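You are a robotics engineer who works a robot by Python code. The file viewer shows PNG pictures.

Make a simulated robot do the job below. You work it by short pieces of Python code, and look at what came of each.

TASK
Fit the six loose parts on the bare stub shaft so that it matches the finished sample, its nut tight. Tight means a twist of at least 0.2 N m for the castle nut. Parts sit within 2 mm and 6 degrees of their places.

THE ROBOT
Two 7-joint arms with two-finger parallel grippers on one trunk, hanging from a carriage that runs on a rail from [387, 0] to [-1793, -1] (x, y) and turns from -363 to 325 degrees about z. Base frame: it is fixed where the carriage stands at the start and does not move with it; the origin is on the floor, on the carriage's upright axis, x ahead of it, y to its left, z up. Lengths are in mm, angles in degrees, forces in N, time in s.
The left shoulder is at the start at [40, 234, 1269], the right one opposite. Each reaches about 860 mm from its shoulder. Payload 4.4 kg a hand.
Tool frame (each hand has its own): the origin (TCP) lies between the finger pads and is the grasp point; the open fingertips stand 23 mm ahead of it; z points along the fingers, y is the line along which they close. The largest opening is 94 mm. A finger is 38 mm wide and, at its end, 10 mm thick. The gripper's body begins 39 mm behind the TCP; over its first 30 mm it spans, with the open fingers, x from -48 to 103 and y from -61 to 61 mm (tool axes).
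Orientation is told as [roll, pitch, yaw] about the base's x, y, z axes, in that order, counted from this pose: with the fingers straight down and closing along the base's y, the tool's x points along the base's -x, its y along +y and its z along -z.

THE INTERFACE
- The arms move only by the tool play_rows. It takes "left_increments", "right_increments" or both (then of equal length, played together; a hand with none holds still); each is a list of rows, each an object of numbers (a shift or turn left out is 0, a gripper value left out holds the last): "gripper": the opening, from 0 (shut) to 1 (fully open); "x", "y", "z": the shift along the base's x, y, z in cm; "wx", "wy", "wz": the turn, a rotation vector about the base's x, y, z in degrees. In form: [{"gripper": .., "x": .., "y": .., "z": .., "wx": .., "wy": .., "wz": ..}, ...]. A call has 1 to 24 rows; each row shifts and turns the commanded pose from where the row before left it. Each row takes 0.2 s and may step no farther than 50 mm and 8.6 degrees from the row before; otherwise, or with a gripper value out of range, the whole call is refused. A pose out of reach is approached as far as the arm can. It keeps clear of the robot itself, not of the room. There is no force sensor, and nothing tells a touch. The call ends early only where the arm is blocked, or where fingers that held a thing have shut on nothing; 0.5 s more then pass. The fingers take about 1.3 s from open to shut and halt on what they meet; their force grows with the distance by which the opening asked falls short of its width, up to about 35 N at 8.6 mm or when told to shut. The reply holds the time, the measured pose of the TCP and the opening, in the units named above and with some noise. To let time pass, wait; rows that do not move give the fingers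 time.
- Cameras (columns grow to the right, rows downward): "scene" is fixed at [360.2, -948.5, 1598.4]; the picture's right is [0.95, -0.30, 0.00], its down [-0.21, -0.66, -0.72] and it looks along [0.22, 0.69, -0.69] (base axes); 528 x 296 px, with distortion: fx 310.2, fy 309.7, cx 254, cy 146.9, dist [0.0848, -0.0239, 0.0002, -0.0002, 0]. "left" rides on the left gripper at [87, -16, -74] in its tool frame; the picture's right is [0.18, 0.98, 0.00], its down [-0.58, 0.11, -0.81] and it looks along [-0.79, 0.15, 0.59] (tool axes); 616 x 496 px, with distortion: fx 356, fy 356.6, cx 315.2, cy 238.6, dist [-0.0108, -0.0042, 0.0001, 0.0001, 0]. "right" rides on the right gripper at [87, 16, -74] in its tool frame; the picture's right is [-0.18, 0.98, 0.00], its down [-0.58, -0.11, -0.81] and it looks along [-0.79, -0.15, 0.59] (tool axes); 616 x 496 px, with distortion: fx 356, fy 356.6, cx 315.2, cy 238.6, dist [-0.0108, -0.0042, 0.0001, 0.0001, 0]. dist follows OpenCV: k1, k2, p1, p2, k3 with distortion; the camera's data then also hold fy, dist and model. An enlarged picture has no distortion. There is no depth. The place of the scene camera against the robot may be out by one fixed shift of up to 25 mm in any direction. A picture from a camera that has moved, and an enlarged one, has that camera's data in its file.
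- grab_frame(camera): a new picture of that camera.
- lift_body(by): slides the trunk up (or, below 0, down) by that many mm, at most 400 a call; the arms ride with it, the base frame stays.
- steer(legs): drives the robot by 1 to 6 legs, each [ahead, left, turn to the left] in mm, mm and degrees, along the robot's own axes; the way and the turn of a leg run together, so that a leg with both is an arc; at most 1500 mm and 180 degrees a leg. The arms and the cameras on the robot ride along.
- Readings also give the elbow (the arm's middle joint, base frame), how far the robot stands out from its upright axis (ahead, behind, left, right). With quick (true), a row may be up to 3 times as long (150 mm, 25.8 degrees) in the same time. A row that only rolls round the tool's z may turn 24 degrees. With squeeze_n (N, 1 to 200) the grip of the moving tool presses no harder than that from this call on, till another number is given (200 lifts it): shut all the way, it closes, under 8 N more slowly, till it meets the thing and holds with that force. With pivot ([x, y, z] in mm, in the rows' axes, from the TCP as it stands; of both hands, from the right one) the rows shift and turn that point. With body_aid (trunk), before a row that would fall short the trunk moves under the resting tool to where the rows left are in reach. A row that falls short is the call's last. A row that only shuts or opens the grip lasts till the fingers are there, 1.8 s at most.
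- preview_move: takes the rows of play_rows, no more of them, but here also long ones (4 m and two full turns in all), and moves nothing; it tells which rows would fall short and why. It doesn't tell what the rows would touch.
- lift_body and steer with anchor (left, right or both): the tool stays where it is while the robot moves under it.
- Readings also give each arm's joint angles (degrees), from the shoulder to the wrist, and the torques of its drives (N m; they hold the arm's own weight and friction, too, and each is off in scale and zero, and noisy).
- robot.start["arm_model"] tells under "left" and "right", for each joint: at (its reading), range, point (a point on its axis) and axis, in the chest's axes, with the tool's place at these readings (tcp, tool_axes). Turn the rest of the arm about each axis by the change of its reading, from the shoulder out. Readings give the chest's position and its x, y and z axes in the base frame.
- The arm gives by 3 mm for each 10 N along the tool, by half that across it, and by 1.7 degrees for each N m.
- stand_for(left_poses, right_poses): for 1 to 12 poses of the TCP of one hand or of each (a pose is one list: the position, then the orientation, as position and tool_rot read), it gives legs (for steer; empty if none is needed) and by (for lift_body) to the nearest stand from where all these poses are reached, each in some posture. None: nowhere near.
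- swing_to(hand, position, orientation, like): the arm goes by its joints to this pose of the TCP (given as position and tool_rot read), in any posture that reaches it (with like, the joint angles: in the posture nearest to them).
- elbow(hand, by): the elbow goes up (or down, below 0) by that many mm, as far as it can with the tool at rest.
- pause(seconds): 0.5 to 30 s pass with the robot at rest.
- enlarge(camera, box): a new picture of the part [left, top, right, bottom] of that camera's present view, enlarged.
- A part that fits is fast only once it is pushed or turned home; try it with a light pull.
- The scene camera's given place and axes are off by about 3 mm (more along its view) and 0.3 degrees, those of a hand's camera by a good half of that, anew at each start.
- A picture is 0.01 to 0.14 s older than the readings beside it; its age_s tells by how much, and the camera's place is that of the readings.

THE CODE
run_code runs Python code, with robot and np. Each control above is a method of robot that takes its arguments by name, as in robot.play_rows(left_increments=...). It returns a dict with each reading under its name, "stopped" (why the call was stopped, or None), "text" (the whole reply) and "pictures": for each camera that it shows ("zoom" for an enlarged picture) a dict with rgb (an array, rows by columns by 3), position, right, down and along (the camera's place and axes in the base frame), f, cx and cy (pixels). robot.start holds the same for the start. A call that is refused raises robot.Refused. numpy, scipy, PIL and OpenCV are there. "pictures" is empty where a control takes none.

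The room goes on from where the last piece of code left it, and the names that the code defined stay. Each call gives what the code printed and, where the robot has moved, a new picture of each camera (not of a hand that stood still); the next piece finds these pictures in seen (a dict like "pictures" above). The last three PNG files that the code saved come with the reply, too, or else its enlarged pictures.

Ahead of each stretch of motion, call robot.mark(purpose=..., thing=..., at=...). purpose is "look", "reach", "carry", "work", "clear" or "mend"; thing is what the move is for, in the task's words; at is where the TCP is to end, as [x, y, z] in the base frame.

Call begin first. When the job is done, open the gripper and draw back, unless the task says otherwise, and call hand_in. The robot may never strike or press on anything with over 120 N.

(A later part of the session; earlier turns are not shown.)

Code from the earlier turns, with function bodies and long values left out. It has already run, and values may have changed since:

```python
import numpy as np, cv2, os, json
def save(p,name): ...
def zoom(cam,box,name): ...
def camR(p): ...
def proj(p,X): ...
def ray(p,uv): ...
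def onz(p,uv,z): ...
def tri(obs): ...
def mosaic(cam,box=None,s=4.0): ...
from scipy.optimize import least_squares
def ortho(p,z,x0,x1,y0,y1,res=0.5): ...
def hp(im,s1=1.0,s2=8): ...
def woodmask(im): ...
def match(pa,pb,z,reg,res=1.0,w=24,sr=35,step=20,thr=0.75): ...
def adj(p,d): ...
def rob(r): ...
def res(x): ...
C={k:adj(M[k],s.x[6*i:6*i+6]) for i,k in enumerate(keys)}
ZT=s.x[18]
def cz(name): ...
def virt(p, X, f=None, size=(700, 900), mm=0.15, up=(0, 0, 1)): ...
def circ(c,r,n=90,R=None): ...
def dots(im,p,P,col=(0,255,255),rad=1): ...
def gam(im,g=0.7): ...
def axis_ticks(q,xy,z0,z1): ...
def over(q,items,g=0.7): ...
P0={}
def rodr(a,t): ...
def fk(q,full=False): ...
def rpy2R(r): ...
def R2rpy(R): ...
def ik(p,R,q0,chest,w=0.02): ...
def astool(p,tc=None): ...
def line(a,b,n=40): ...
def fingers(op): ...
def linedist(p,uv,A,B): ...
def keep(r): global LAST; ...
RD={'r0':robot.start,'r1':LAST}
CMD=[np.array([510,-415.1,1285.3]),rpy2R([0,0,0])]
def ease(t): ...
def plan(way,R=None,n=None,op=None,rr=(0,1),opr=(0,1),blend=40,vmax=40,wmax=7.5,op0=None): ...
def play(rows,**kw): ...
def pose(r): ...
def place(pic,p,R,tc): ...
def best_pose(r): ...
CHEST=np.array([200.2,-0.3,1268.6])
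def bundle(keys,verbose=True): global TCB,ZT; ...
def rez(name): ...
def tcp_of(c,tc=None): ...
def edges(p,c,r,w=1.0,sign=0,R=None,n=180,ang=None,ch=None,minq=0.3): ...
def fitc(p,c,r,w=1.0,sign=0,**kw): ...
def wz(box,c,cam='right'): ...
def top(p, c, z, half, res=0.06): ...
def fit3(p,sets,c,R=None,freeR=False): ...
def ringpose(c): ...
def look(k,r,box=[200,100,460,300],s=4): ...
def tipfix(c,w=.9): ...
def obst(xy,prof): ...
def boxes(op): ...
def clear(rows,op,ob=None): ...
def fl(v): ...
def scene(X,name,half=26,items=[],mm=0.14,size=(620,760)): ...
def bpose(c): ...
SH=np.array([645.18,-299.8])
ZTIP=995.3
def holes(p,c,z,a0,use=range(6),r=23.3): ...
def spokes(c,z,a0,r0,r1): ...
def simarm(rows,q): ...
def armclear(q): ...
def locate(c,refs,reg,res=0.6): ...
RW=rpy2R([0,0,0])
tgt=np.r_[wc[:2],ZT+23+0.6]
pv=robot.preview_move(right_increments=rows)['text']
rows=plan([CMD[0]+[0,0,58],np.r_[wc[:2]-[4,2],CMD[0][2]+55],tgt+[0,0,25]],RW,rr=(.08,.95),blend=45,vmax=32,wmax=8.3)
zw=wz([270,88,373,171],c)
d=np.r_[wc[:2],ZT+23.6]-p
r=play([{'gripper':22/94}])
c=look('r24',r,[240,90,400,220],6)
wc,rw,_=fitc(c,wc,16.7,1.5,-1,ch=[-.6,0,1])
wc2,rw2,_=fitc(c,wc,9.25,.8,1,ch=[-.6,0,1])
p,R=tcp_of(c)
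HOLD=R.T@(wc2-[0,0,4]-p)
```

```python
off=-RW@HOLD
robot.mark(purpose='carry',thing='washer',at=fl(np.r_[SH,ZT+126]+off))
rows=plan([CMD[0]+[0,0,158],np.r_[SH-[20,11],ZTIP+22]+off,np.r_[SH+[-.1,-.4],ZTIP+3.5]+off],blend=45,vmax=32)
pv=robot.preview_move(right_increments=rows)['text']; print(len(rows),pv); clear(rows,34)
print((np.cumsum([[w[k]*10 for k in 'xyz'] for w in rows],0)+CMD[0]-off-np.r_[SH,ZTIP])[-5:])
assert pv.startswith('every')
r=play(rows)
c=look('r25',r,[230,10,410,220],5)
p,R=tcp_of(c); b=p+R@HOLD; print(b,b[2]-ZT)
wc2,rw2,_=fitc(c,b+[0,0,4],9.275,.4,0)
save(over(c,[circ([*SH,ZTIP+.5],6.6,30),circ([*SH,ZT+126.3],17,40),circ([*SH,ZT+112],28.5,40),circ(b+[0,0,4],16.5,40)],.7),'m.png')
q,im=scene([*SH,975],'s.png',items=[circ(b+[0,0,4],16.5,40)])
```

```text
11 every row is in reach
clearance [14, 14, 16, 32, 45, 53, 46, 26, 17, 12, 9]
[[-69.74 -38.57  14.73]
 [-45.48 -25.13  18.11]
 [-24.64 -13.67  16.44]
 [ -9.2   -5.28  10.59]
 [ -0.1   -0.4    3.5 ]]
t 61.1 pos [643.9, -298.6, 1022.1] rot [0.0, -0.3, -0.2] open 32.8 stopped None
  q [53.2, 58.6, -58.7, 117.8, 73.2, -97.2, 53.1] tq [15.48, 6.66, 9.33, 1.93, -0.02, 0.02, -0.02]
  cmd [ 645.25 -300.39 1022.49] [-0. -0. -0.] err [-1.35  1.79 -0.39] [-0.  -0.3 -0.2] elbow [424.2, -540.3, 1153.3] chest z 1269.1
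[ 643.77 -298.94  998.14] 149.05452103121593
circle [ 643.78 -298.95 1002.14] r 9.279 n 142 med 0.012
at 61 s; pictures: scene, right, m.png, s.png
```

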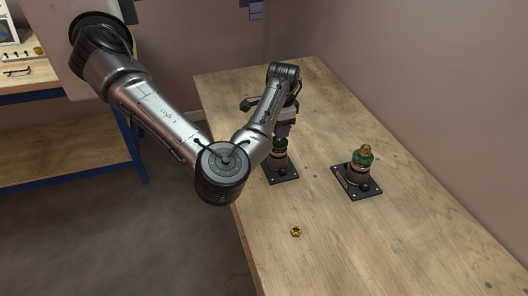

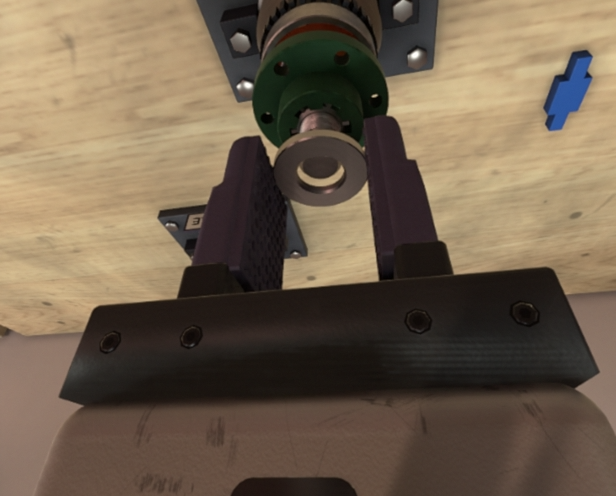

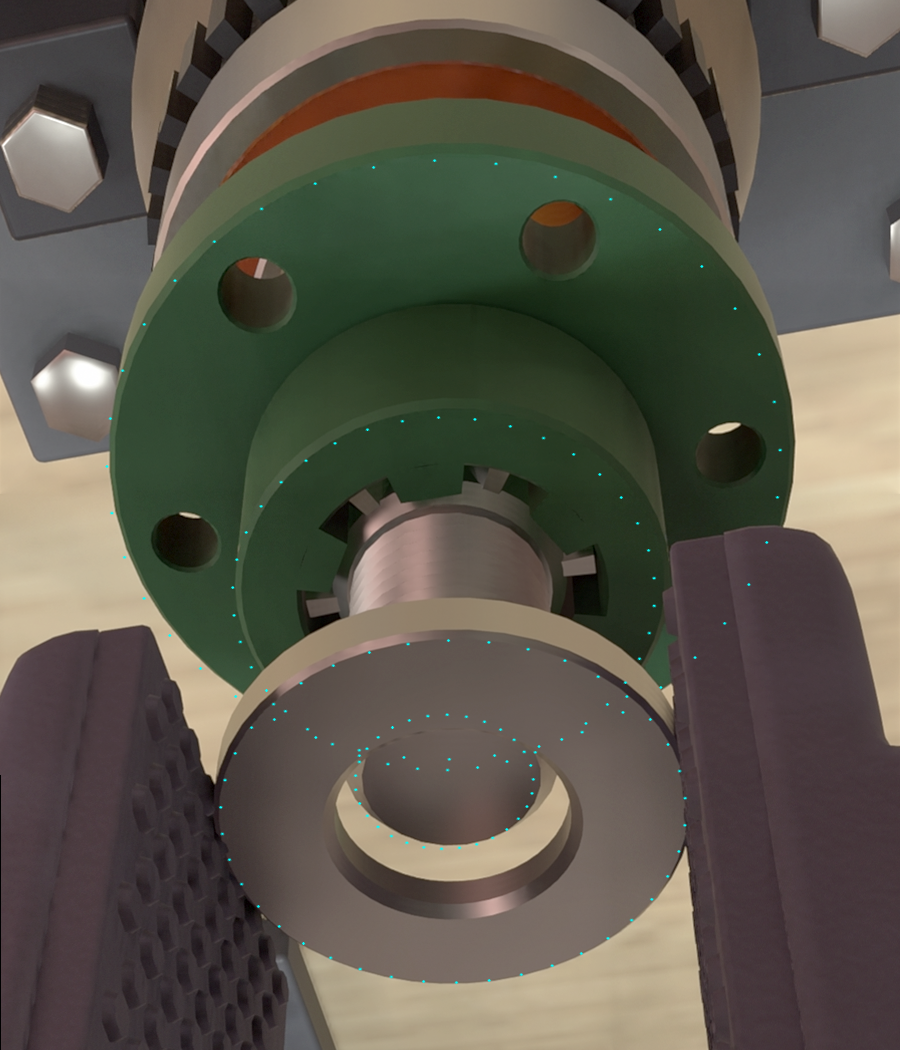

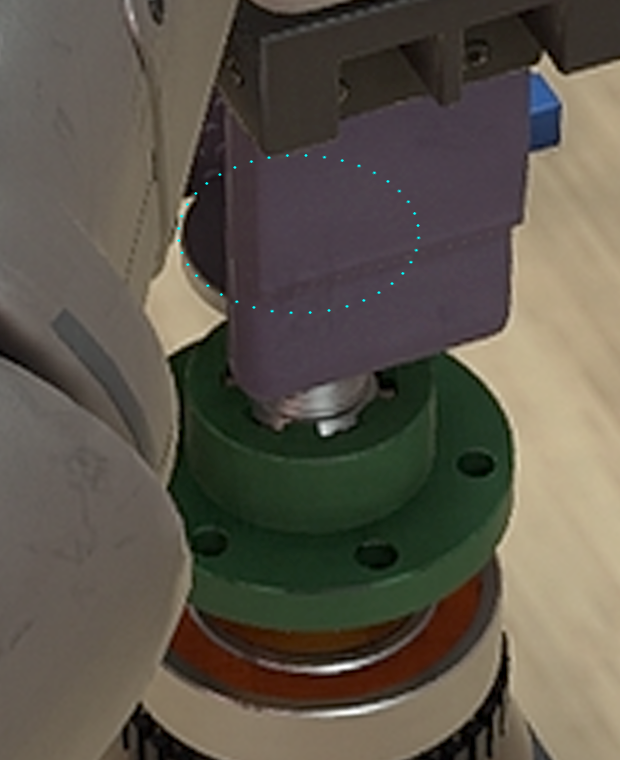

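```python
hc,ha=holes(c,SH+[-.4,.4],ZT+112,30,use=[1,2,3,4],r=23.5)
ct,rt,_=fitc(c,[*(SH+[-.4,.4]),ZTIP+.5],6.6,.6,1,ang=np.arange(-95,95,2.)); print('tip',c['position']+(ct-c['position'])*6.6/rt)
print(hc-wc2[:2],ct-wc2)
```

```text
circle [ 644.68 -275.5   961.08] r 2.774 n 60 med 0.026
circle [ 624.32 -287.17  961.08] r 2.753 n 60 med 0.015
circle [ 624.23 -310.63  961.08] r 2.78 n 60 med 0.018
circle [ 644.81 -322.59  961.08] r 3.001 n 60 med 0.056
centre (644.7091803233415-298.98044114206937j) r 23.552620808986244 angle 29.974188287129486
circle [ 644.88 -299.22  995.8 ] r 6.612 n 93 med 0.016
tip [ 644.72 -299.19  995.99]
[ 0.93 -0.03] [ 1.1  -0.27 -6.34]
at 61 s; pictures: none, as the robot has not moved
```

```python
r=play([{'x':.07,'y':-.03,'z':-.12},{'z':-.2},{'z':-.3},{'z':-.45},{'z':-.55},{'z':-.47},{'z':-.25}])
c=look('r26',r,[230,60,410,270],5)
p,R=tcp_of(c); b=p+R@HOLD; print(b,b[2]-ZT)
wc2,rw2,_=fitc(c,b+[0,0,4],16.5,.4,0)
ct,rt,_=fitc(c,[*b[:2],b[2]+20.6],6.6,1,0); print('tip',c['position']+(ct-c['position'])*6.6/rt)
save(over(c,[circ(ct,rt,30),circ(b+[0,0,4],16.5,40)],.7),'m.png')
```

```text
t 62.8 pos [646.3, -299.5, 999.2] rot [0.2, -0.2, -0.1] open 32.8 stopped None
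  q [51.2, 58.2, -59.6, 116.3, 70.9, -94.8, 52.1] tq [15.57, 7.98, 9.45, 1.08, -0.53, -0.07, -0.05]
  cmd [ 645.95 -300.69  999.09] [-0. -0. -0.] err [0.35 1.19 0.11] [ 0.2 -0.2 -0.1] elbow [422.1, -538.2, 1144.2] chest z 1269.1
[ 646.16 -299.81  975.65] 126.5696076964648
circle [ 646.21 -299.82  979.65] r 16.62 n 146 med 0.015
circle [ 645.42 -299.64  996.25] r 6.598 n 161 med 0.014
tip [ 645.45 -299.65  996.23]
at 63 s; pictures: scene, right, m.png
```

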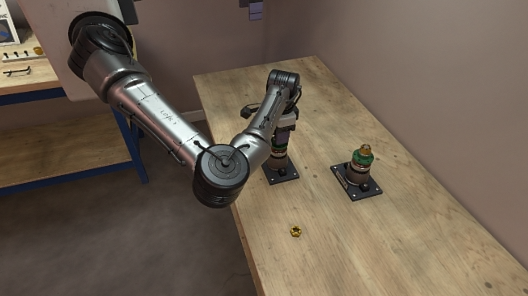

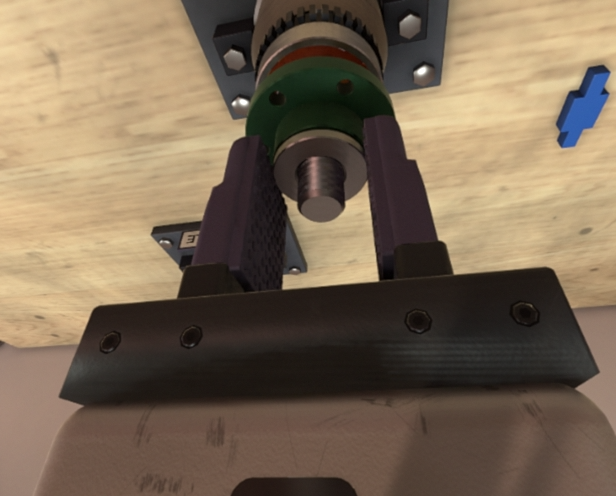

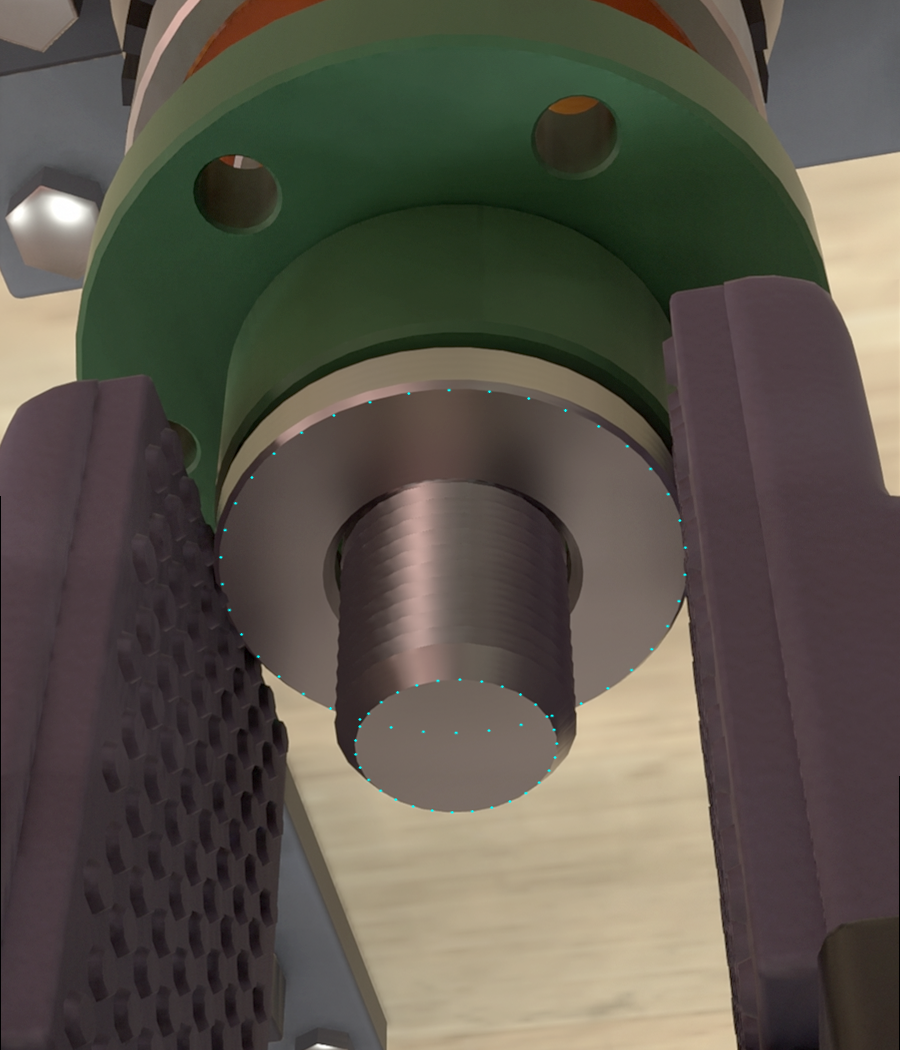

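```python
def hexv(c,z,a0,af=27): 
    a=np.radians(a0+30+60*np.arange(7)); return np.c_[c[0]+af/3**.5*np.cos(a),c[1]+af/3**.5*np.sin(a),0*a+z]
def hexl(c,z,a0,af=27,n=8):
    v=hexv(c,z,a0,af); return [line(v[i],v[i+1],n) for i in range(6)]
NUT=P0['nut']+[.3,.5]; NA=10
ims=[]
for k in ['s0','r0','r1']:
    v=virt(C[k],[*NUT,ZT+8],size=(480,480),mm=0.085); ims.append(over(v,hexl(NUT,ZT,NA)+hexl(NUT,ZT+13,NA)+[circ([*NUT,ZT+13],8.4,24)]))
SA=tri([(rez('r_sample'),(326,440)),(rez('s_sample2'),(289,53))])[0]; print(SA); SA=SA[:2]
ims2=[]
for k in ['s0','r0','r1']:
    v=virt(C[k],[*SA,ZT+138],size=(480,480),mm=0.085); ims2.append(over(v,hexl(SA,ZT+130.5,30)+hexl(SA,ZT+143.5,30)+[circ([*SA,ZT+147],6.6,24)]))
save(np.vstack([np.hstack(ims),np.hstack(ims2)]),'m.png')
```

```text
[ 854.99 -429.49  995.82]
at 63 s; pictures: m.png
```

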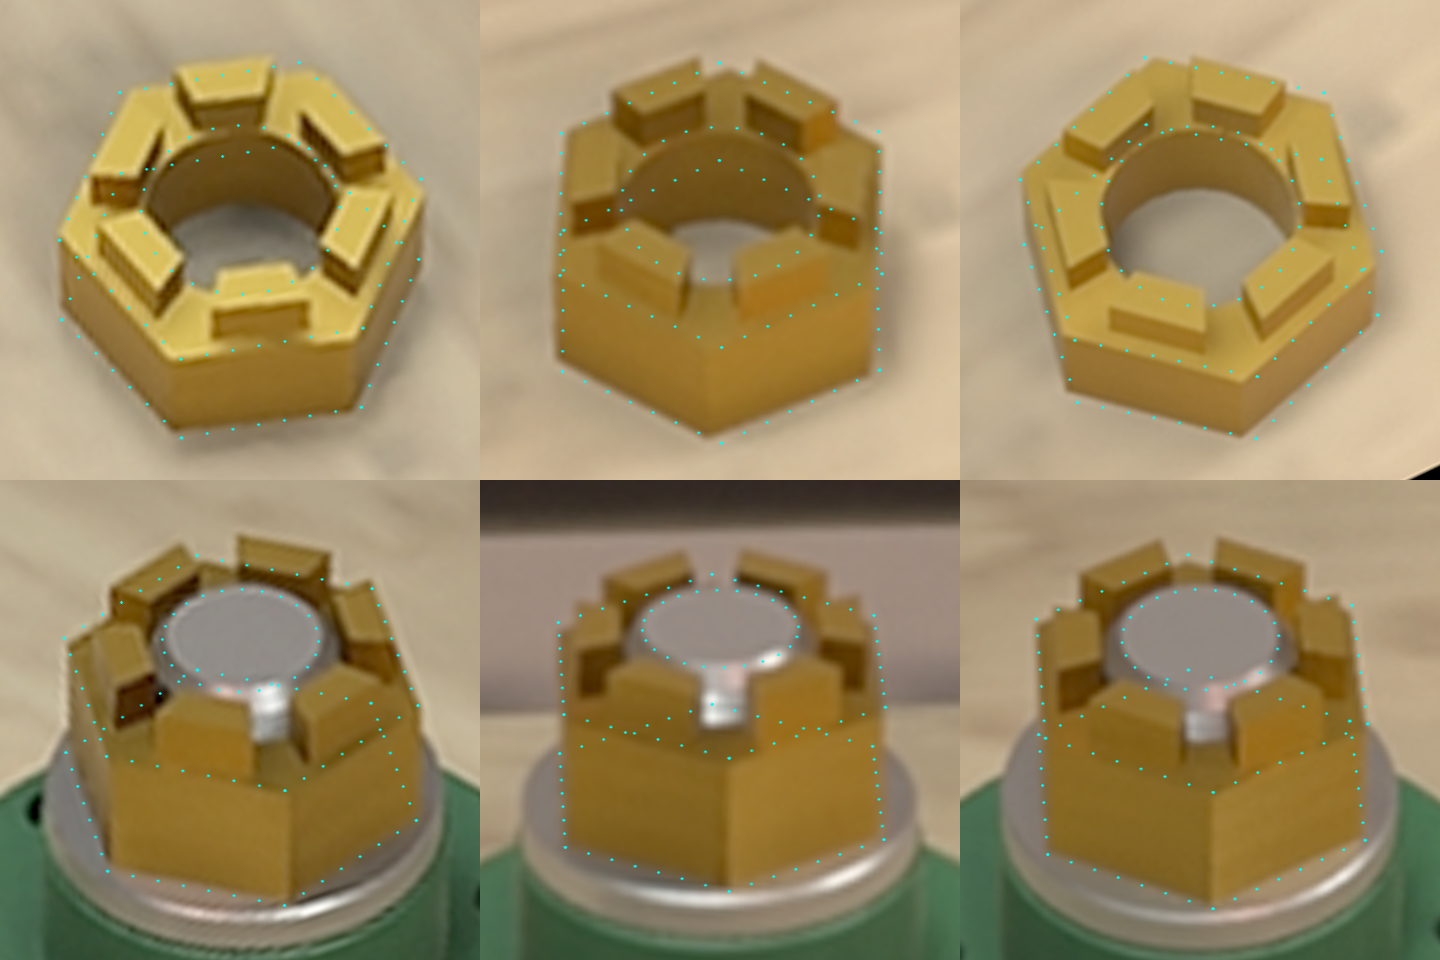

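```python
NUT=NUT+[0,.4]; NA=8.3
RN=rpy2R([0,0,90+NA]); tgt=np.r_[NUT,ZT+23+2.5]
rows=plan([CMD[0]+[0,0,50],np.r_[NUT+[6,40],CMD[0][2]+30],tgt+[0,0,35]],RN,rr=(.08,1),blend=50,vmax=32,wmax=8.3)
pv=robot.preview_move(right_increments=rows)['text']; print(len(rows),pv); clear(rows,48)
for q_ in simarm(rows,LAST['right_joint angles']): print(q_)
q,im=scene([610,-330,1120],'s.png',half=45,mm=0.35,size=(800,700))
```

```text
18 every row is in reach
clearance [7, 13, 13, 19, 25, 26, 37, 58, 80, 102, 126, 146, 156, 156, 154, 153, 152, 151]
[ 52.02  58.37 -59.12 116.77  71.85 -95.77  52.35]
[ 53.14  58.84 -58.56 117.31  73.23 -96.88  50.97]
[ 54.27  60.12 -57.9  117.8   74.96 -97.66  46.94]
[ 54.71  62.51 -57.28 117.94  76.5  -97.43  40.67]
[ 54.29  65.46 -56.97 117.6   77.46 -96.05  32.53]
[ 53.47  68.57 -56.88 116.88  78.18 -94.1   23.1 ]
[ 52.59  71.71 -56.88 115.82  78.97 -91.99  12.64]
[ 51.69  74.77 -56.96 114.41  79.86 -89.8    1.4 ]
[ 50.8   77.64 -57.14 112.66  80.82 -87.62 -10.38]
[ 49.85  80.16 -57.48 110.56  81.74 -85.38 -22.36]
[ 48.47  81.91 -58.28 108.14  82.13 -82.59 -33.93]
[ 46.81  82.59 -59.47 105.74  81.9  -79.46 -44.31]
[ 45.18  82.37 -60.74 103.61  81.23 -76.49 -53.17]
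[ 43.76  81.77 -61.9  101.65  80.51 -73.91 -60.91]
[ 42.57  81.1  -62.88  99.77  79.96 -71.71 -67.78]
[ 41.61  80.43 -63.68  98.04  79.56 -69.89 -73.64]
[ 40.87  79.83 -64.29  96.57  79.28 -68.46 -78.36]
[ 40.34  79.34 -64.74  95.42  79.11 -67.4  -81.87]
at 63 s; pictures: scene, s.png
```

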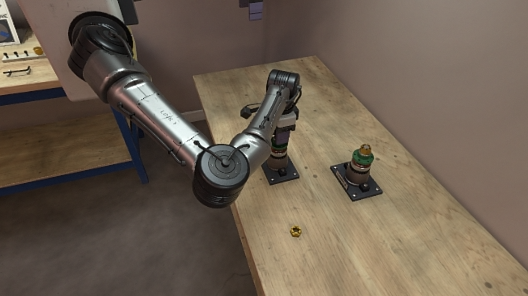

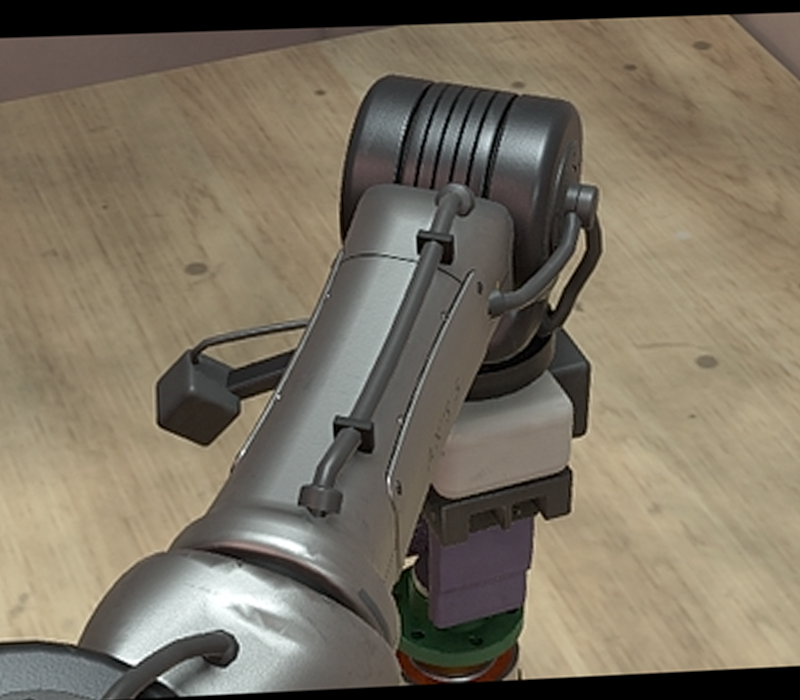

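```python
robot.mark(purpose='clear',thing='washer',at=fl(CMD[0]))
r=play([{'gripper':46/94}])
robot.mark(purpose='reach',thing='castle nut',at=fl(tgt))
r=play(rows)
c=look('r27',r,[250,60,390,180],5)
p,R=tcp_of(c); print(p)
save(over(c,hexl(NUT,ZT,NA)+hexl(NUT,ZT+13,NA)+[circ([*NUT,ZT+13],8.4,24)]),'m.png')
q,im=scene([*SH,955],None); q2,im2=scene([*SA,955],None); save(np.hstack([im,im2]),'s.png')
```

```text
t 63.7 pos [647.1, -299.8, 999.8] rot [0.2, -0.2, -0.1] open 46.3 stopped None
  q [51.2, 58.1, -59.6, 116.2, 70.9, -94.8, 52.0] tq [15.68, 7.16, 9.27, 2.08, -0.05, -0.1, -0.05]
  cmd [ 645.95 -300.69  999.09] [-0. -0. -0.] err [1.15 0.89 0.71] [ 0.2 -0.2 -0.1] elbow [425.9, -538.9, 1144.3] chest z 1269.1
t 67.7 pos [608.3, -542.1, 909.3] rot [-0.1, -0.1, 98.1] open 46.3 stopped None
  q [38.0, 79.1, -62.2, 95.5, 78.5, -67.5, -81.9] tq [11.49, 14.47, 9.49, 0.6, -0.02, -0.21, -0.07]
  cmd [ 607.08 -542.62  909.58] [-0.  -0.  98.3] err [ 1.22  0.52 -0.28] [ 0.11 -0.08 -0.2 ] elbow [314.7, -594.8, 1198.9] chest z 1269.1
[ 607.81 -542.05  908.89]
at 68 s; pictures: scene, right, m.png, s.png
```

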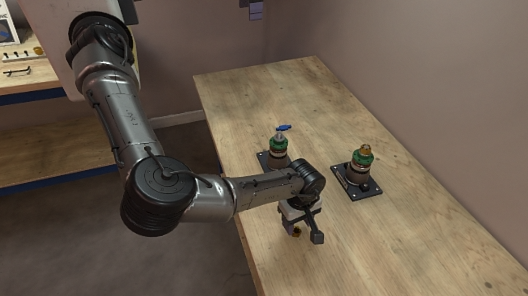

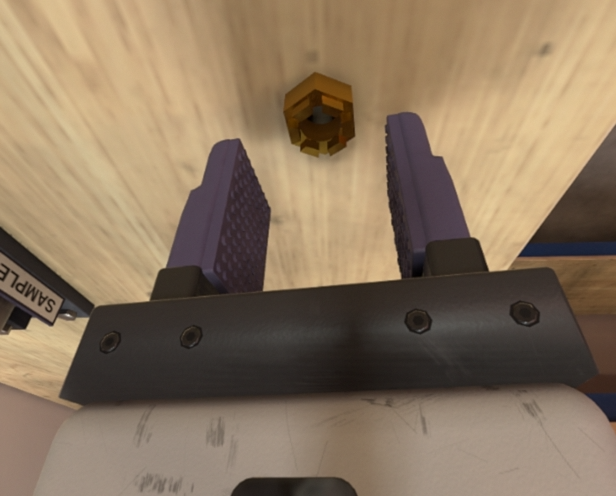

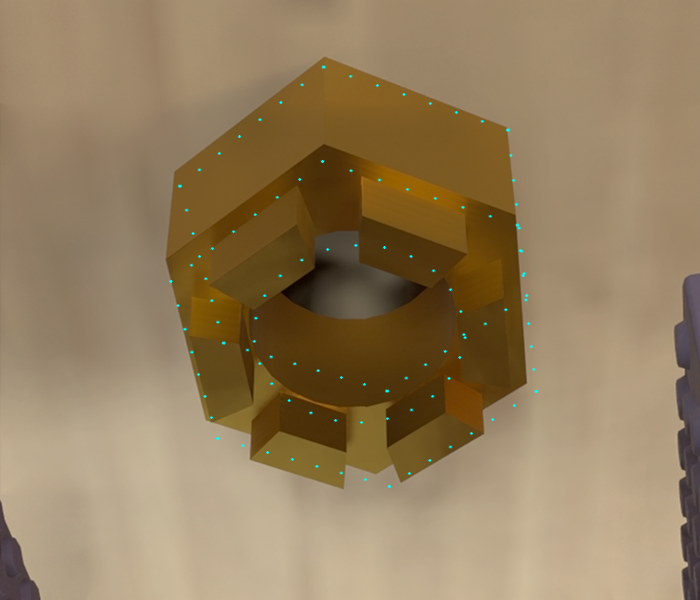

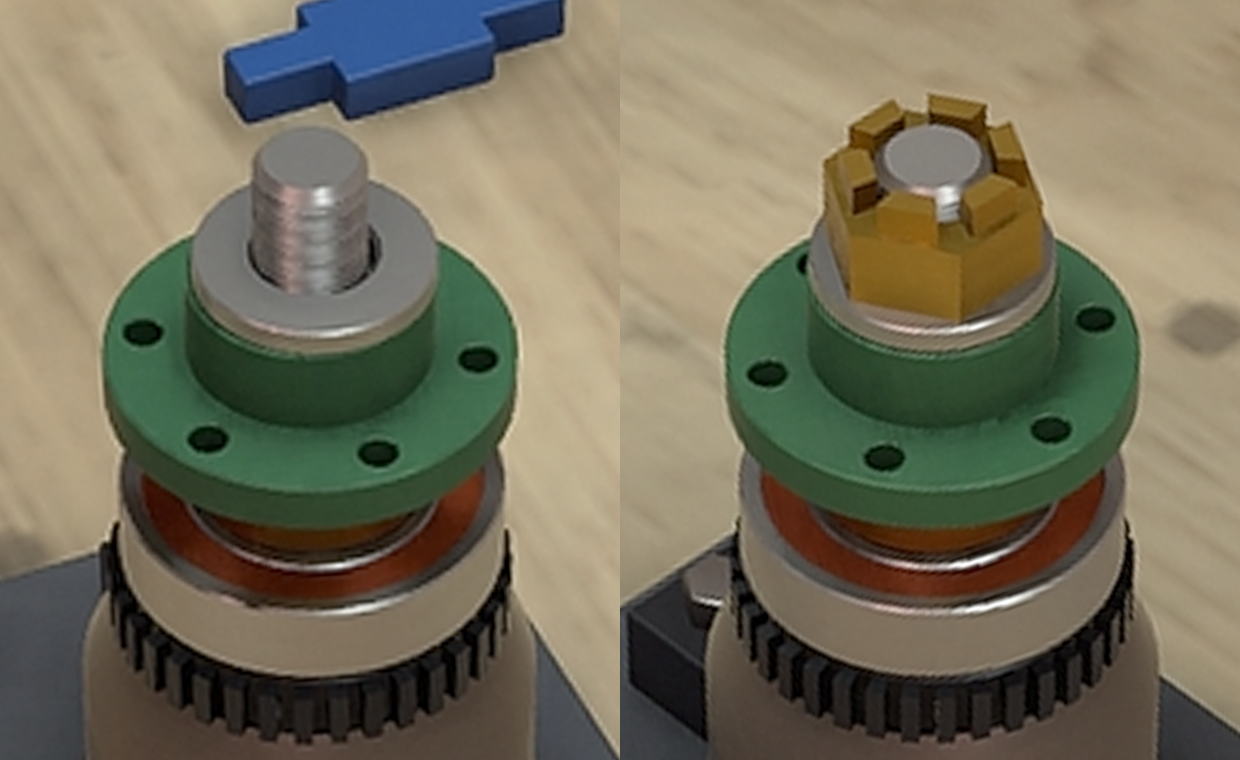

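```python
def nutfit(c,bot,top,x0,af=27,h=None):
    def pts(x): return proj(c,hexv(x[:2],x[2],x[3],af)[:6]),proj(c,hexv(x[:2],x[2]+(h or x[4]),x[3],af)[:6])
    x0=np.r_[x0,12.5]; B,T=pts(x0); ib=[np.linalg.norm(B-u,axis=1).argmin() for u in bot]; it=[np.linalg.norm(T-u,axis=1).argmin() for u in top]
    def f(x): B,T=pts(x); return np.r_[(B[ib]-bot).ravel(),(T[it]-top).ravel(),(x[4]-12.5)*.01]
    s=least_squares(f,x0); print('nut',s.x,'rms',np.sqrt(np.mean(s.fun**2))); return s.x
x=nutfit(c,np.array([(324,57),(175,171),(507,127)]),np.array([(324,145),(166,260),(516,214),(207,421),(526,383),(377,474)]),[*NUT,ZT,NA])
d=x[:3]+[0,0,25.5]-p; print(d,x[2]-ZT)
assert abs(x[2]-ZT)<1.2
r=play(plan([CMD[0]+d*[1,1,0.55],CMD[0]+d],rpy2R([0,0,98.3+(x[3]-8.1)]),n=4))
c=look('r28',r,[260,110,390,230],6)
p,R=tcp_of(c); print(p); b=p+R@[0,0,25.5]
save(over(c,hexl(b,b[2],x[3])+hexl(b,b[2]+x[4],x[3])),'m.png'); NH=x[4]
```

```text
nut [ 607.53 -543.37  849.16    6.11   12.12] rms 0.5338050750760712
[ -0.29  -1.32 -34.23] 0.07468047471911632
t 69.1 pos [607.5, -543.6, 874.4] rot [-0.1, -0.2, 96.1] open 46.3 stopped None
  q [38.9, 76.9, -67.1, 92.0, 77.8, -63.4, -80.5] tq [12.1, 14.65, 9.32, 0.51, -0.07, -0.18, 0.01]
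  cmd [ 606.8  -543.94  875.35] [-0.   -0.   96.31] err [ 0.7   0.34 -0.95] [ 0.21 -0.08 -0.21] elbow [319.0, -594.2, 1188.6] chest z 1268.9
[ 606.85 -543.6   874.56]
at 69 s; pictures: scene, right, m.png
```

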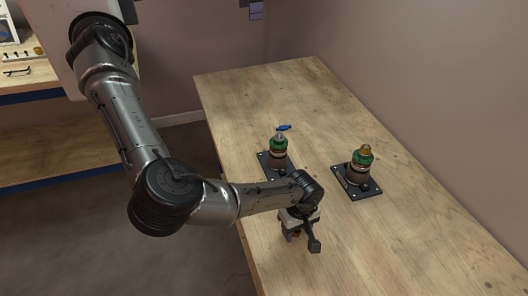

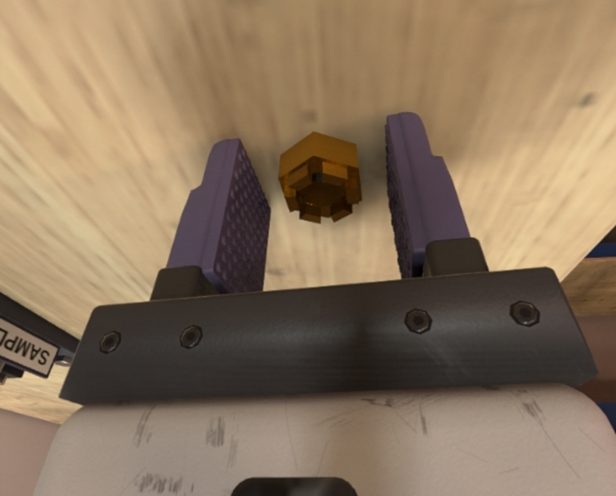

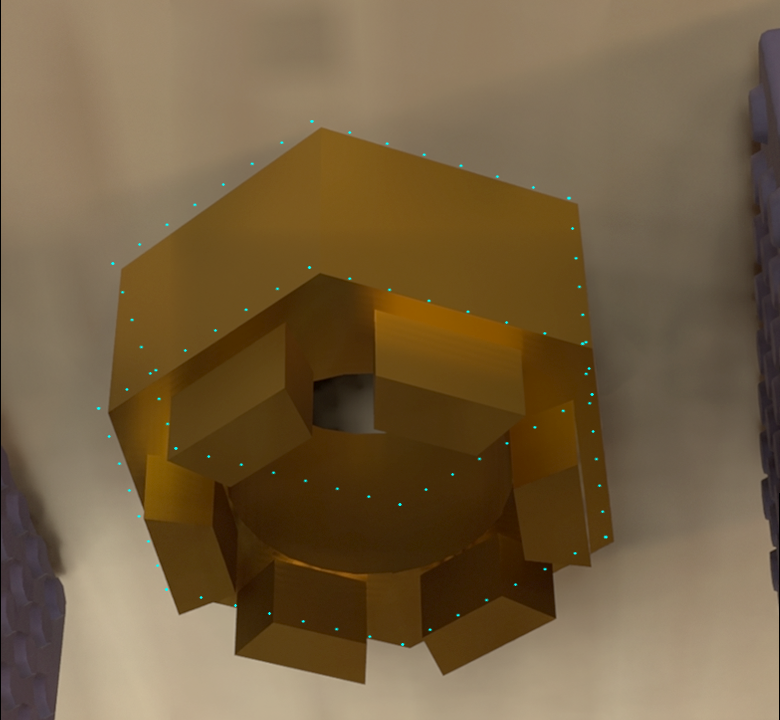

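```python
x=nutfit(c,np.array([(321,128),(121,269),(578,204)]),np.array([(321,274),(108,412),(592,349),(613,542),(411,648)]),[*b,6.1])
HOLD=R.T@(x[:3]-p); print(HOLD); HOLD[1]=0.2
r=play([{'gripper':15/94}])
assert 24<r['right_opening']<28
RS=rpy2R([0,0,179.99]); off=-RS@HOLD
robot.mark(purpose='carry',thing='castle nut',at=fl(np.r_[SH,ZTIP]+off))
rows=plan([CMD[0]+[0,0,100],np.r_[SH-[7,45],ZTIP+28]+off,np.r_[SH+[-.2,-.5],ZTIP+4]+off],RS,rr=(.05,.95),blend=55,vmax=34,wmax=8.3)
pv=robot.preview_move(right_increments=rows)['text']; print(len(rows),pv); clear(rows,27)
print((np.cumsum([[w[k]*10 for k in 'xyz'] for w in rows],0)+CMD[0]-off-np.r_[SH,ZTIP])[-5:])
assert pv.startswith('every')
r=play(rows)
c=look('r29',r,[230,10,410,230],5)
p,R=tcp_of(c); b=p+R@HOLD; print(b,b[2]-ZT); yaw=R2rpy(R)[2]
save(over(c,[circ([*SH,ZT+130.4],16.5,40),circ([*SH,ZT+112],28.5,40)]+hexl(b,b[2],yaw+90)+hexl(b,b[2]+12,yaw+90),.7),'m.png')
q,im=scene([*SH,985],'s.png',items=hexl(b,b[2],yaw+90)+hexl(b,b[2]+12,yaw+90))
```

```text
nut [ 606.37 -543.14  849.24    6.01   12.03] rms 0.603374539333951
[-0.42  0.47 25.32]
t 70.1 pos [607.4, -543.7, 874.8] rot [-0.1, -0.2, 96.1] open 26.1 stopped None
  q [38.9, 76.9, -67.0, 92.0, 77.8, -63.4, -80.5] tq [11.42, 14.31, 9.16, 0.31, -0.06, -0.11, -0.05]
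  cmd [ 606.8  -543.94  875.35] [-0.   -0.   96.31] err [ 0.6   0.24 -0.55] [ 0.21 -0.08 -0.21] elbow [320.2, -589.6, 1188.2] chest z 1268.9
16 every row is in reach
clearance [148, 150, 148, 145, 141, 133, 118, 102, 83, 66, 52, 34, 21, 17, 11, 8]
[[ -9.81 -62.42  17.31]
 [ -6.47 -41.1   17.47]
 [ -3.71 -23.38  14.01]
 [ -1.64  -9.89   8.86]
 [ -0.2   -0.5    4.  ]]
t 73.7 pos [644.5, -299.5, 1024.7] rot [0.1, -0.1, 179.7] open 26.0 stopped None
  q [57.6, 59.5, -63.5, 117.6, 75.0, -95.5, -126.2] tq [16.72, 5.56, 9.81, 0.91, -0.09, -0.02, 0.0]
  cmd [ 645.4  -300.1  1024.62] [ -0.    -0.   179.99] err [-0.9   0.6   0.08] [-0.1   0.1  -0.29] elbow [429.6, -541.8, 1164.2] chest z 1267.2
[ 644.4  -299.82 1000.08] 151.00279470552425
at 74 s; pictures: scene, right, m.png, s.png
```

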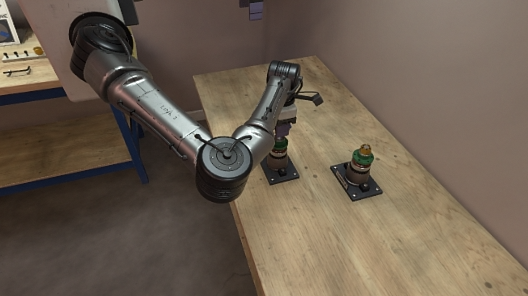

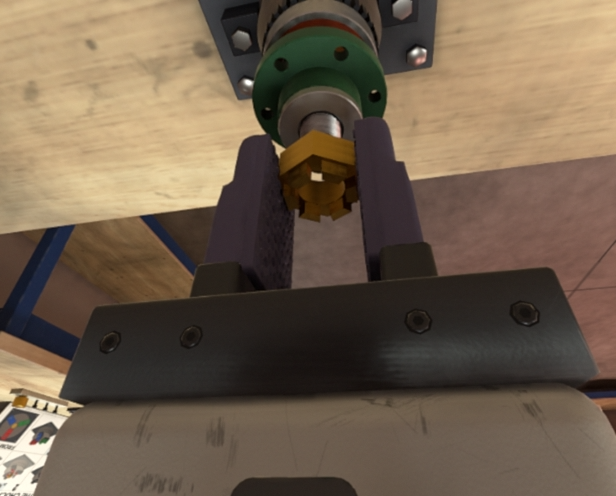

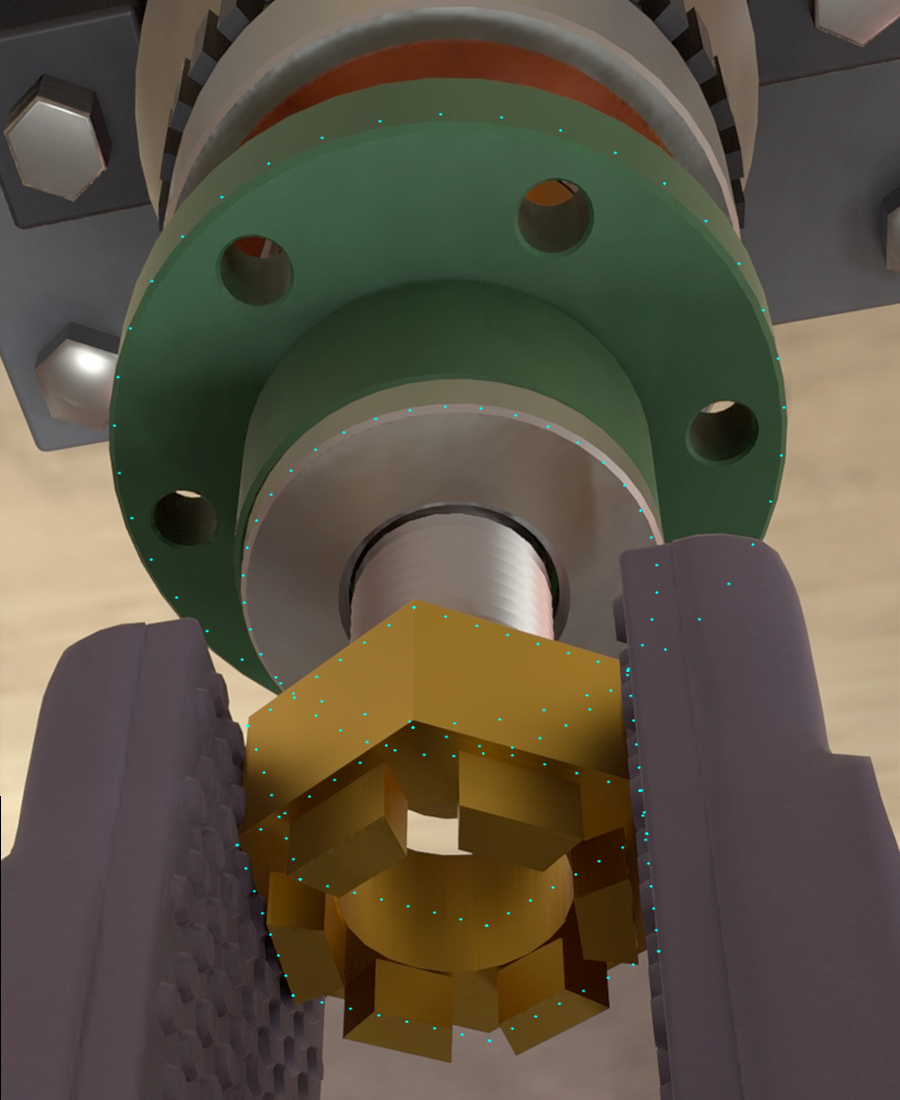

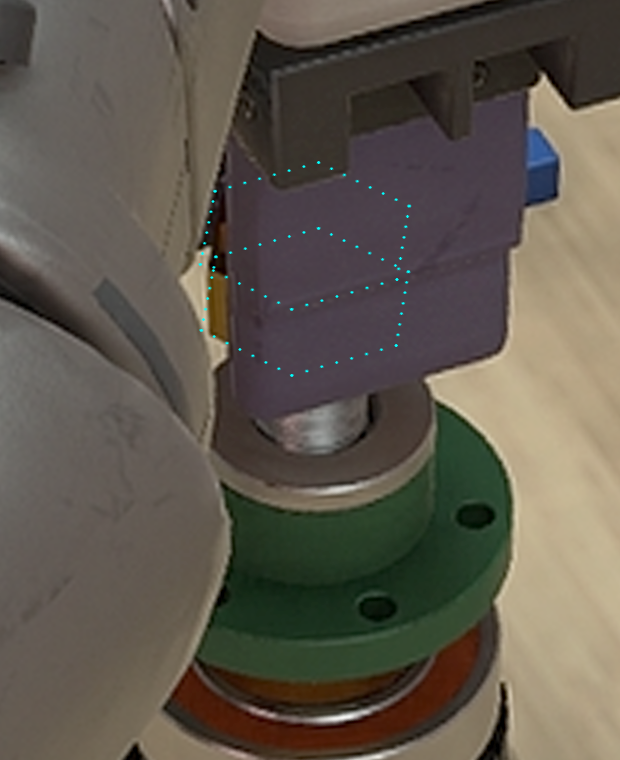

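```python
x=nutfit(c,np.array([(415,600),(249,717)]),np.array([(414,721),(240,836),(490,1033)]),[*b,yaw+90],h=12)
HOLD=R.T@(x[:3]-p); print(HOLD)
hc,ha=holes(c,SH+[-.5,0],ZT+112,30,use=[0,1,4,5],r=23.5)
zs=robot.enlarge(camera='right',box=[0,390,110,496])['pictures']['zoom']; save(np.ascontiguousarray(zs['rgb'][::-1,::-1]),'m.png')
zs=robot.enlarge(camera='scene',box=[0,10,80,80])['pictures']['zoom']; save(zs,'s.png')
```

```text
nut [ 644.27 -299.88  999.23  269.6    12.5 ] rms 0.7755231584700822
[-0.54  0.26 26.17]
circle [ 664.56 -287.87  961.08] r 2.768 n 60 med 0.014
circle [ 644.26 -275.93  961.08] r 2.795 n 60 med 0.032
circle [ 643.94 -323.11  961.08] r 2.786 n 60 med 0.028
circle [ 664.4  -311.43  961.08] r 2.763 n 60 med 0.011
centre (644.0840284218742-299.5168837310812j) r 23.57388422081814 angle 29.62262221043335
at 74 s; pictures: m.png, s.png
```

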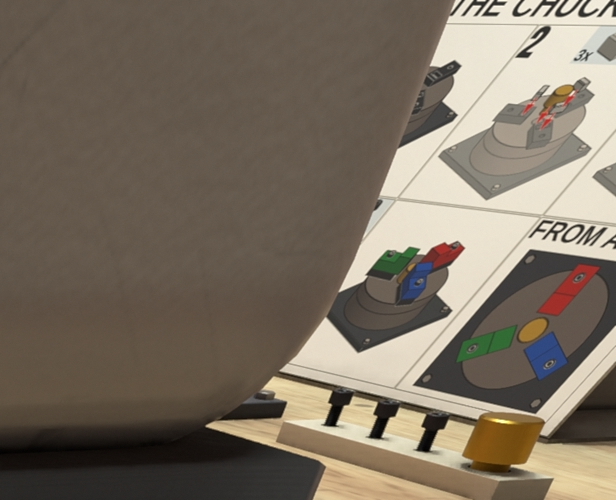

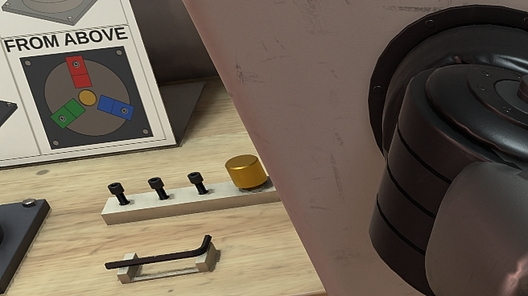

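```python
def nutlook(k,r,show=True,hold=None):
    c=look(k,r,[240,60,400,260],4); p,R=tcp_of(c); b=p+R@(HOLD if hold is None else hold); yaw=R2rpy(R)[2]
    print('tcp',p,'nut base if not slipped',b,round(b[2]-ZT,2),'yaw',round(yaw,2))
    if show: save(over(c,[circ([*b[:2],ZT+130.4],16.5,40),circ([*b[:2],ZT+147],6.6,20)]+hexl(b,b[2],yaw+90)+hexl(b,b[2]+12,yaw+90),.7),'m.png')
    return c
r=play([{'z':-.25},{'z':-.2},{'z':-.15},{'z':-.12}])
c=nutlook('r30',r)
```

```text
t 74.7 pos [645.3, -299.4, 1016.7] rot [0.0, -0.1, 179.7] open 26.0 stopped None
  q [56.8, 59.4, -63.8, 117.3, 74.2, -94.6, -126.3] tq [15.91, 5.44, 9.46, 1.62, -0.12, -0.03, -0.03]
  cmd [ 645.4  -300.1  1017.42] [ -0.    -0.   179.99] err [-0.1   0.7  -0.72] [ 0.    0.1  -0.29] elbow [426.2, -542.4, 1162.0] chest z 1267.2
tcp [ 645.26 -299.35 1017.47] nut base if not slipped [ 644.68 -299.61  991.3 ] 142.22 yaw 179.7
at 75 s; pictures: scene, right, m.png
```

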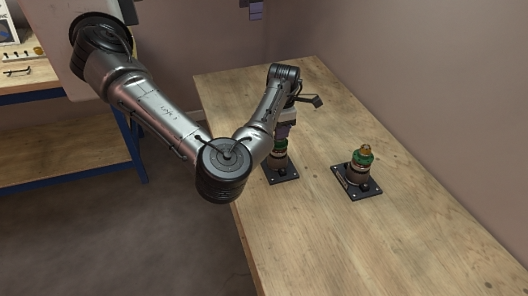

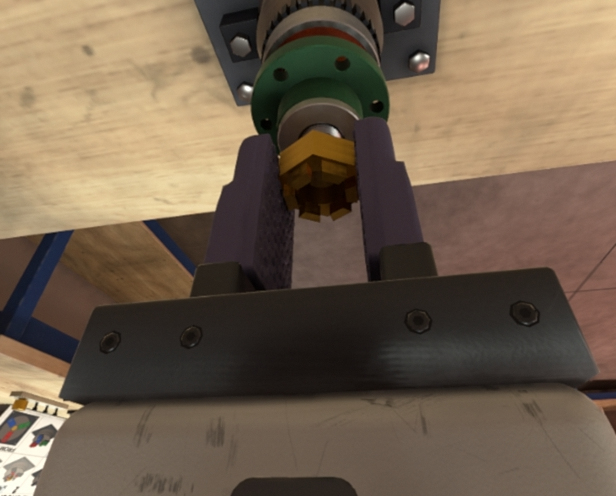

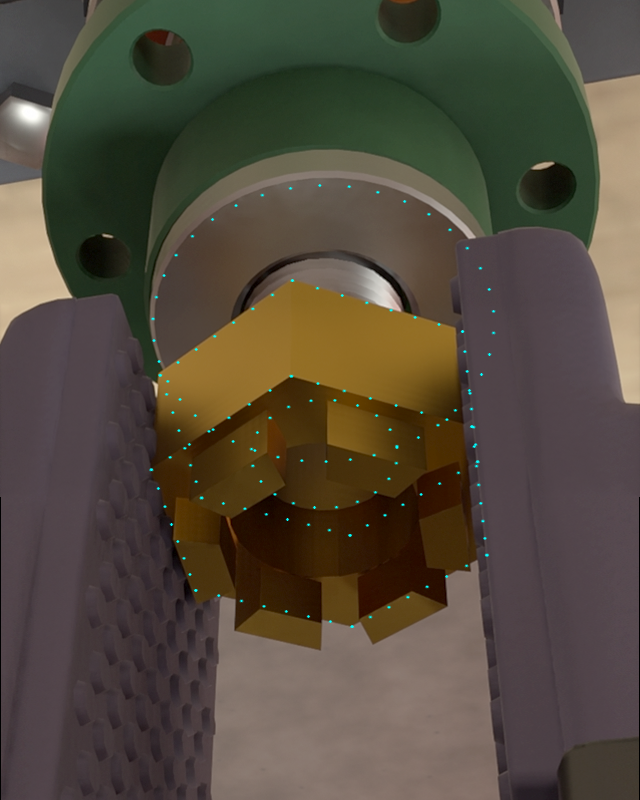

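```python
r=play([{'z':-.2},{'z':-.17},{'z':-.13}])
c=nutlook('r31',r)
```

```text
t 75.6 pos [645.2, -300.8, 1013.0] rot [0.0, -0.1, 179.7] open 26.0 stopped None
  q [56.4, 59.4, -64.1, 117.1, 73.7, -94.2, -126.5] tq [15.84, 5.45, 9.36, 1.36, -0.1, 0.01, -0.07]
  cmd [ 645.4  -300.1  1012.42] [ -0.    -0.   179.99] err [-0.2  -0.7   0.58] [ 0.    0.1  -0.29] elbow [428.6, -541.0, 1157.9] chest z 1267.2
tcp [ 645.06 -300.41 1013.21] nut base if not slipped [ 644.47 -300.67  987.03] 137.95 yaw 179.7
at 76 s; pictures: scene, right, m.png
```

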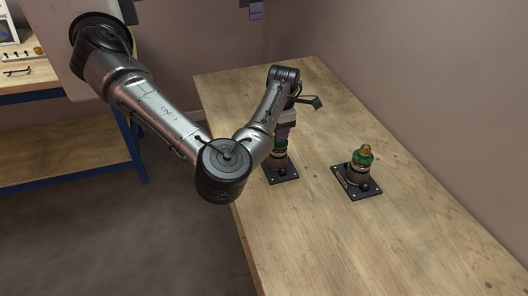

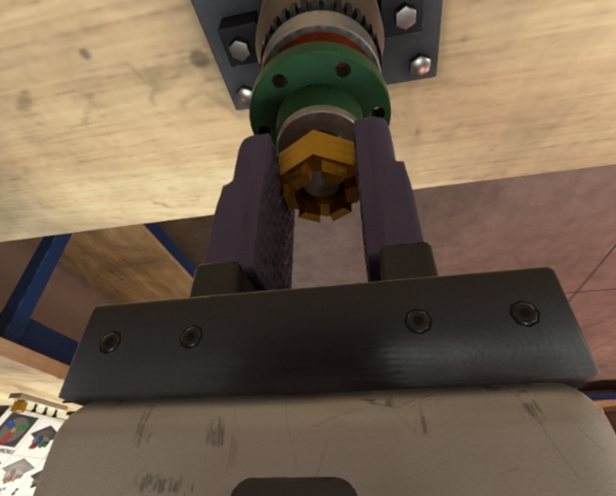

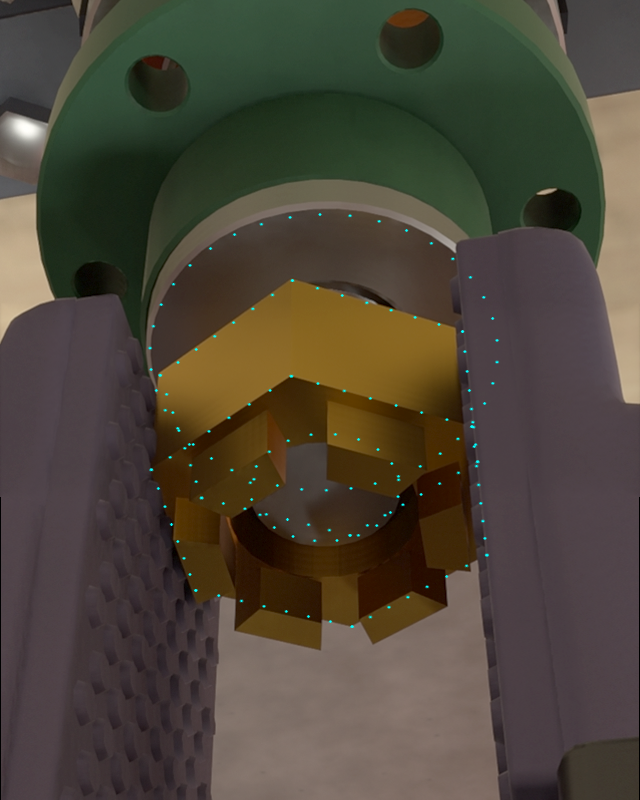

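```python
r=play([{'z':-.2},{'z':-.17},{'z':-.13}])
c=nutlook('r32',r)
import io,contextlib
def flange(c):
    """height of the TCP over the hub's flange, and its offset from the hub's centre, from the holes that show"""
    p,R=tcp_of(c); az=np.degrees(np.arctan2(R[1,0],R[0,0])); H=[];A=[]
    for i in range(6):
        a=30+60*i
        if abs((a-az+180)%360-180)<50:
            g=np.r_[p[:2]+(R@HOLD)[:2]+23.55*np.array([np.cos(np.radians(a)),np.sin(np.radians(a))]),ZT+112]
            with contextlib.redirect_stdout(io.StringIO()):
                h,rr,_=fitc(c,g,2.75,1.4,1,ch=[-1,1,0],n=60); h,rr,_=fitc(c,h,2.77,.5,1,ch=[-1,1,0],n=60)
            H.append(h[0]+1j*h[1]); A.append(np.exp(1j*np.radians(a)))
    H=np.array(H); A=np.array(A); cam=c['position'][0]+1j*c['position'][1]; b=p+R@HOLD; b=b[0]+1j*b[1]
    # scale at which the holes lie round the nut's axis
    u=H-cam; v=b+23.55*A-cam; k=np.real(np.vdot(u,v))/np.real(np.vdot(u,u))
    zf=c['position'][2]+(ZT+112-c['position'][2])*k
    print('TCP over flange',round(p[2]-zf,2),'nut base over washer',round(p[2]-HOLD[2]-zf-18.4,2),'hole angles',np.degrees(np.angle(cam+u*k-b))%60)
    return p[2]-zf
for k in ['r29','r30','r31','r32']: flange(C[k]); print(RD[k]['cmd'][0][2],fk(np.array(RD[k]['right_joint angles']))[0]+CHEST)
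```

```text
t 76.4 pos [645.2, -299.8, 1011.7] rot [0.0, -0.2, 179.7] open 26.0 stopped None
  q [56.3, 59.3, -64.1, 116.9, 73.7, -94.0, -126.6] tq [12.42, 5.32, 6.88, -1.05, -0.99, 0.49, -0.08]
  cmd [ 645.4  -300.1  1007.42] [ -0.    -0.   179.99] err [-0.2   0.3   4.28] [ 0.    0.2  -0.29] elbow [428.6, -541.0, 1157.9] chest z 1267.3
tcp [ 645.4  -299.68 1012.01] nut base if not slipped [ 644.77 -299.94  985.84] 136.75 yaw 179.7
TCP over flange 63.88 nut base over washer 19.31 hole angles [30.18 30.4 ]
1024.621 [ 645.21 -299.66 1026.11]
TCP over flange 56.39 nut base over washer 11.82 hole angles [29.98 30.23]
1017.421 [ 645.23 -299.31 1018.24]
TCP over flange 51.86 nut base over washer 7.28 hole angles [30.09 30.29]
1012.421 [ 644.93 -300.03 1013.41]
TCP over flange 50.73 nut base over washer 6.16 hole angles [30.28 30.38]
1007.421 [ 645.61 -299.57 1012.31]
at 76 s; pictures: scene, m.png
```

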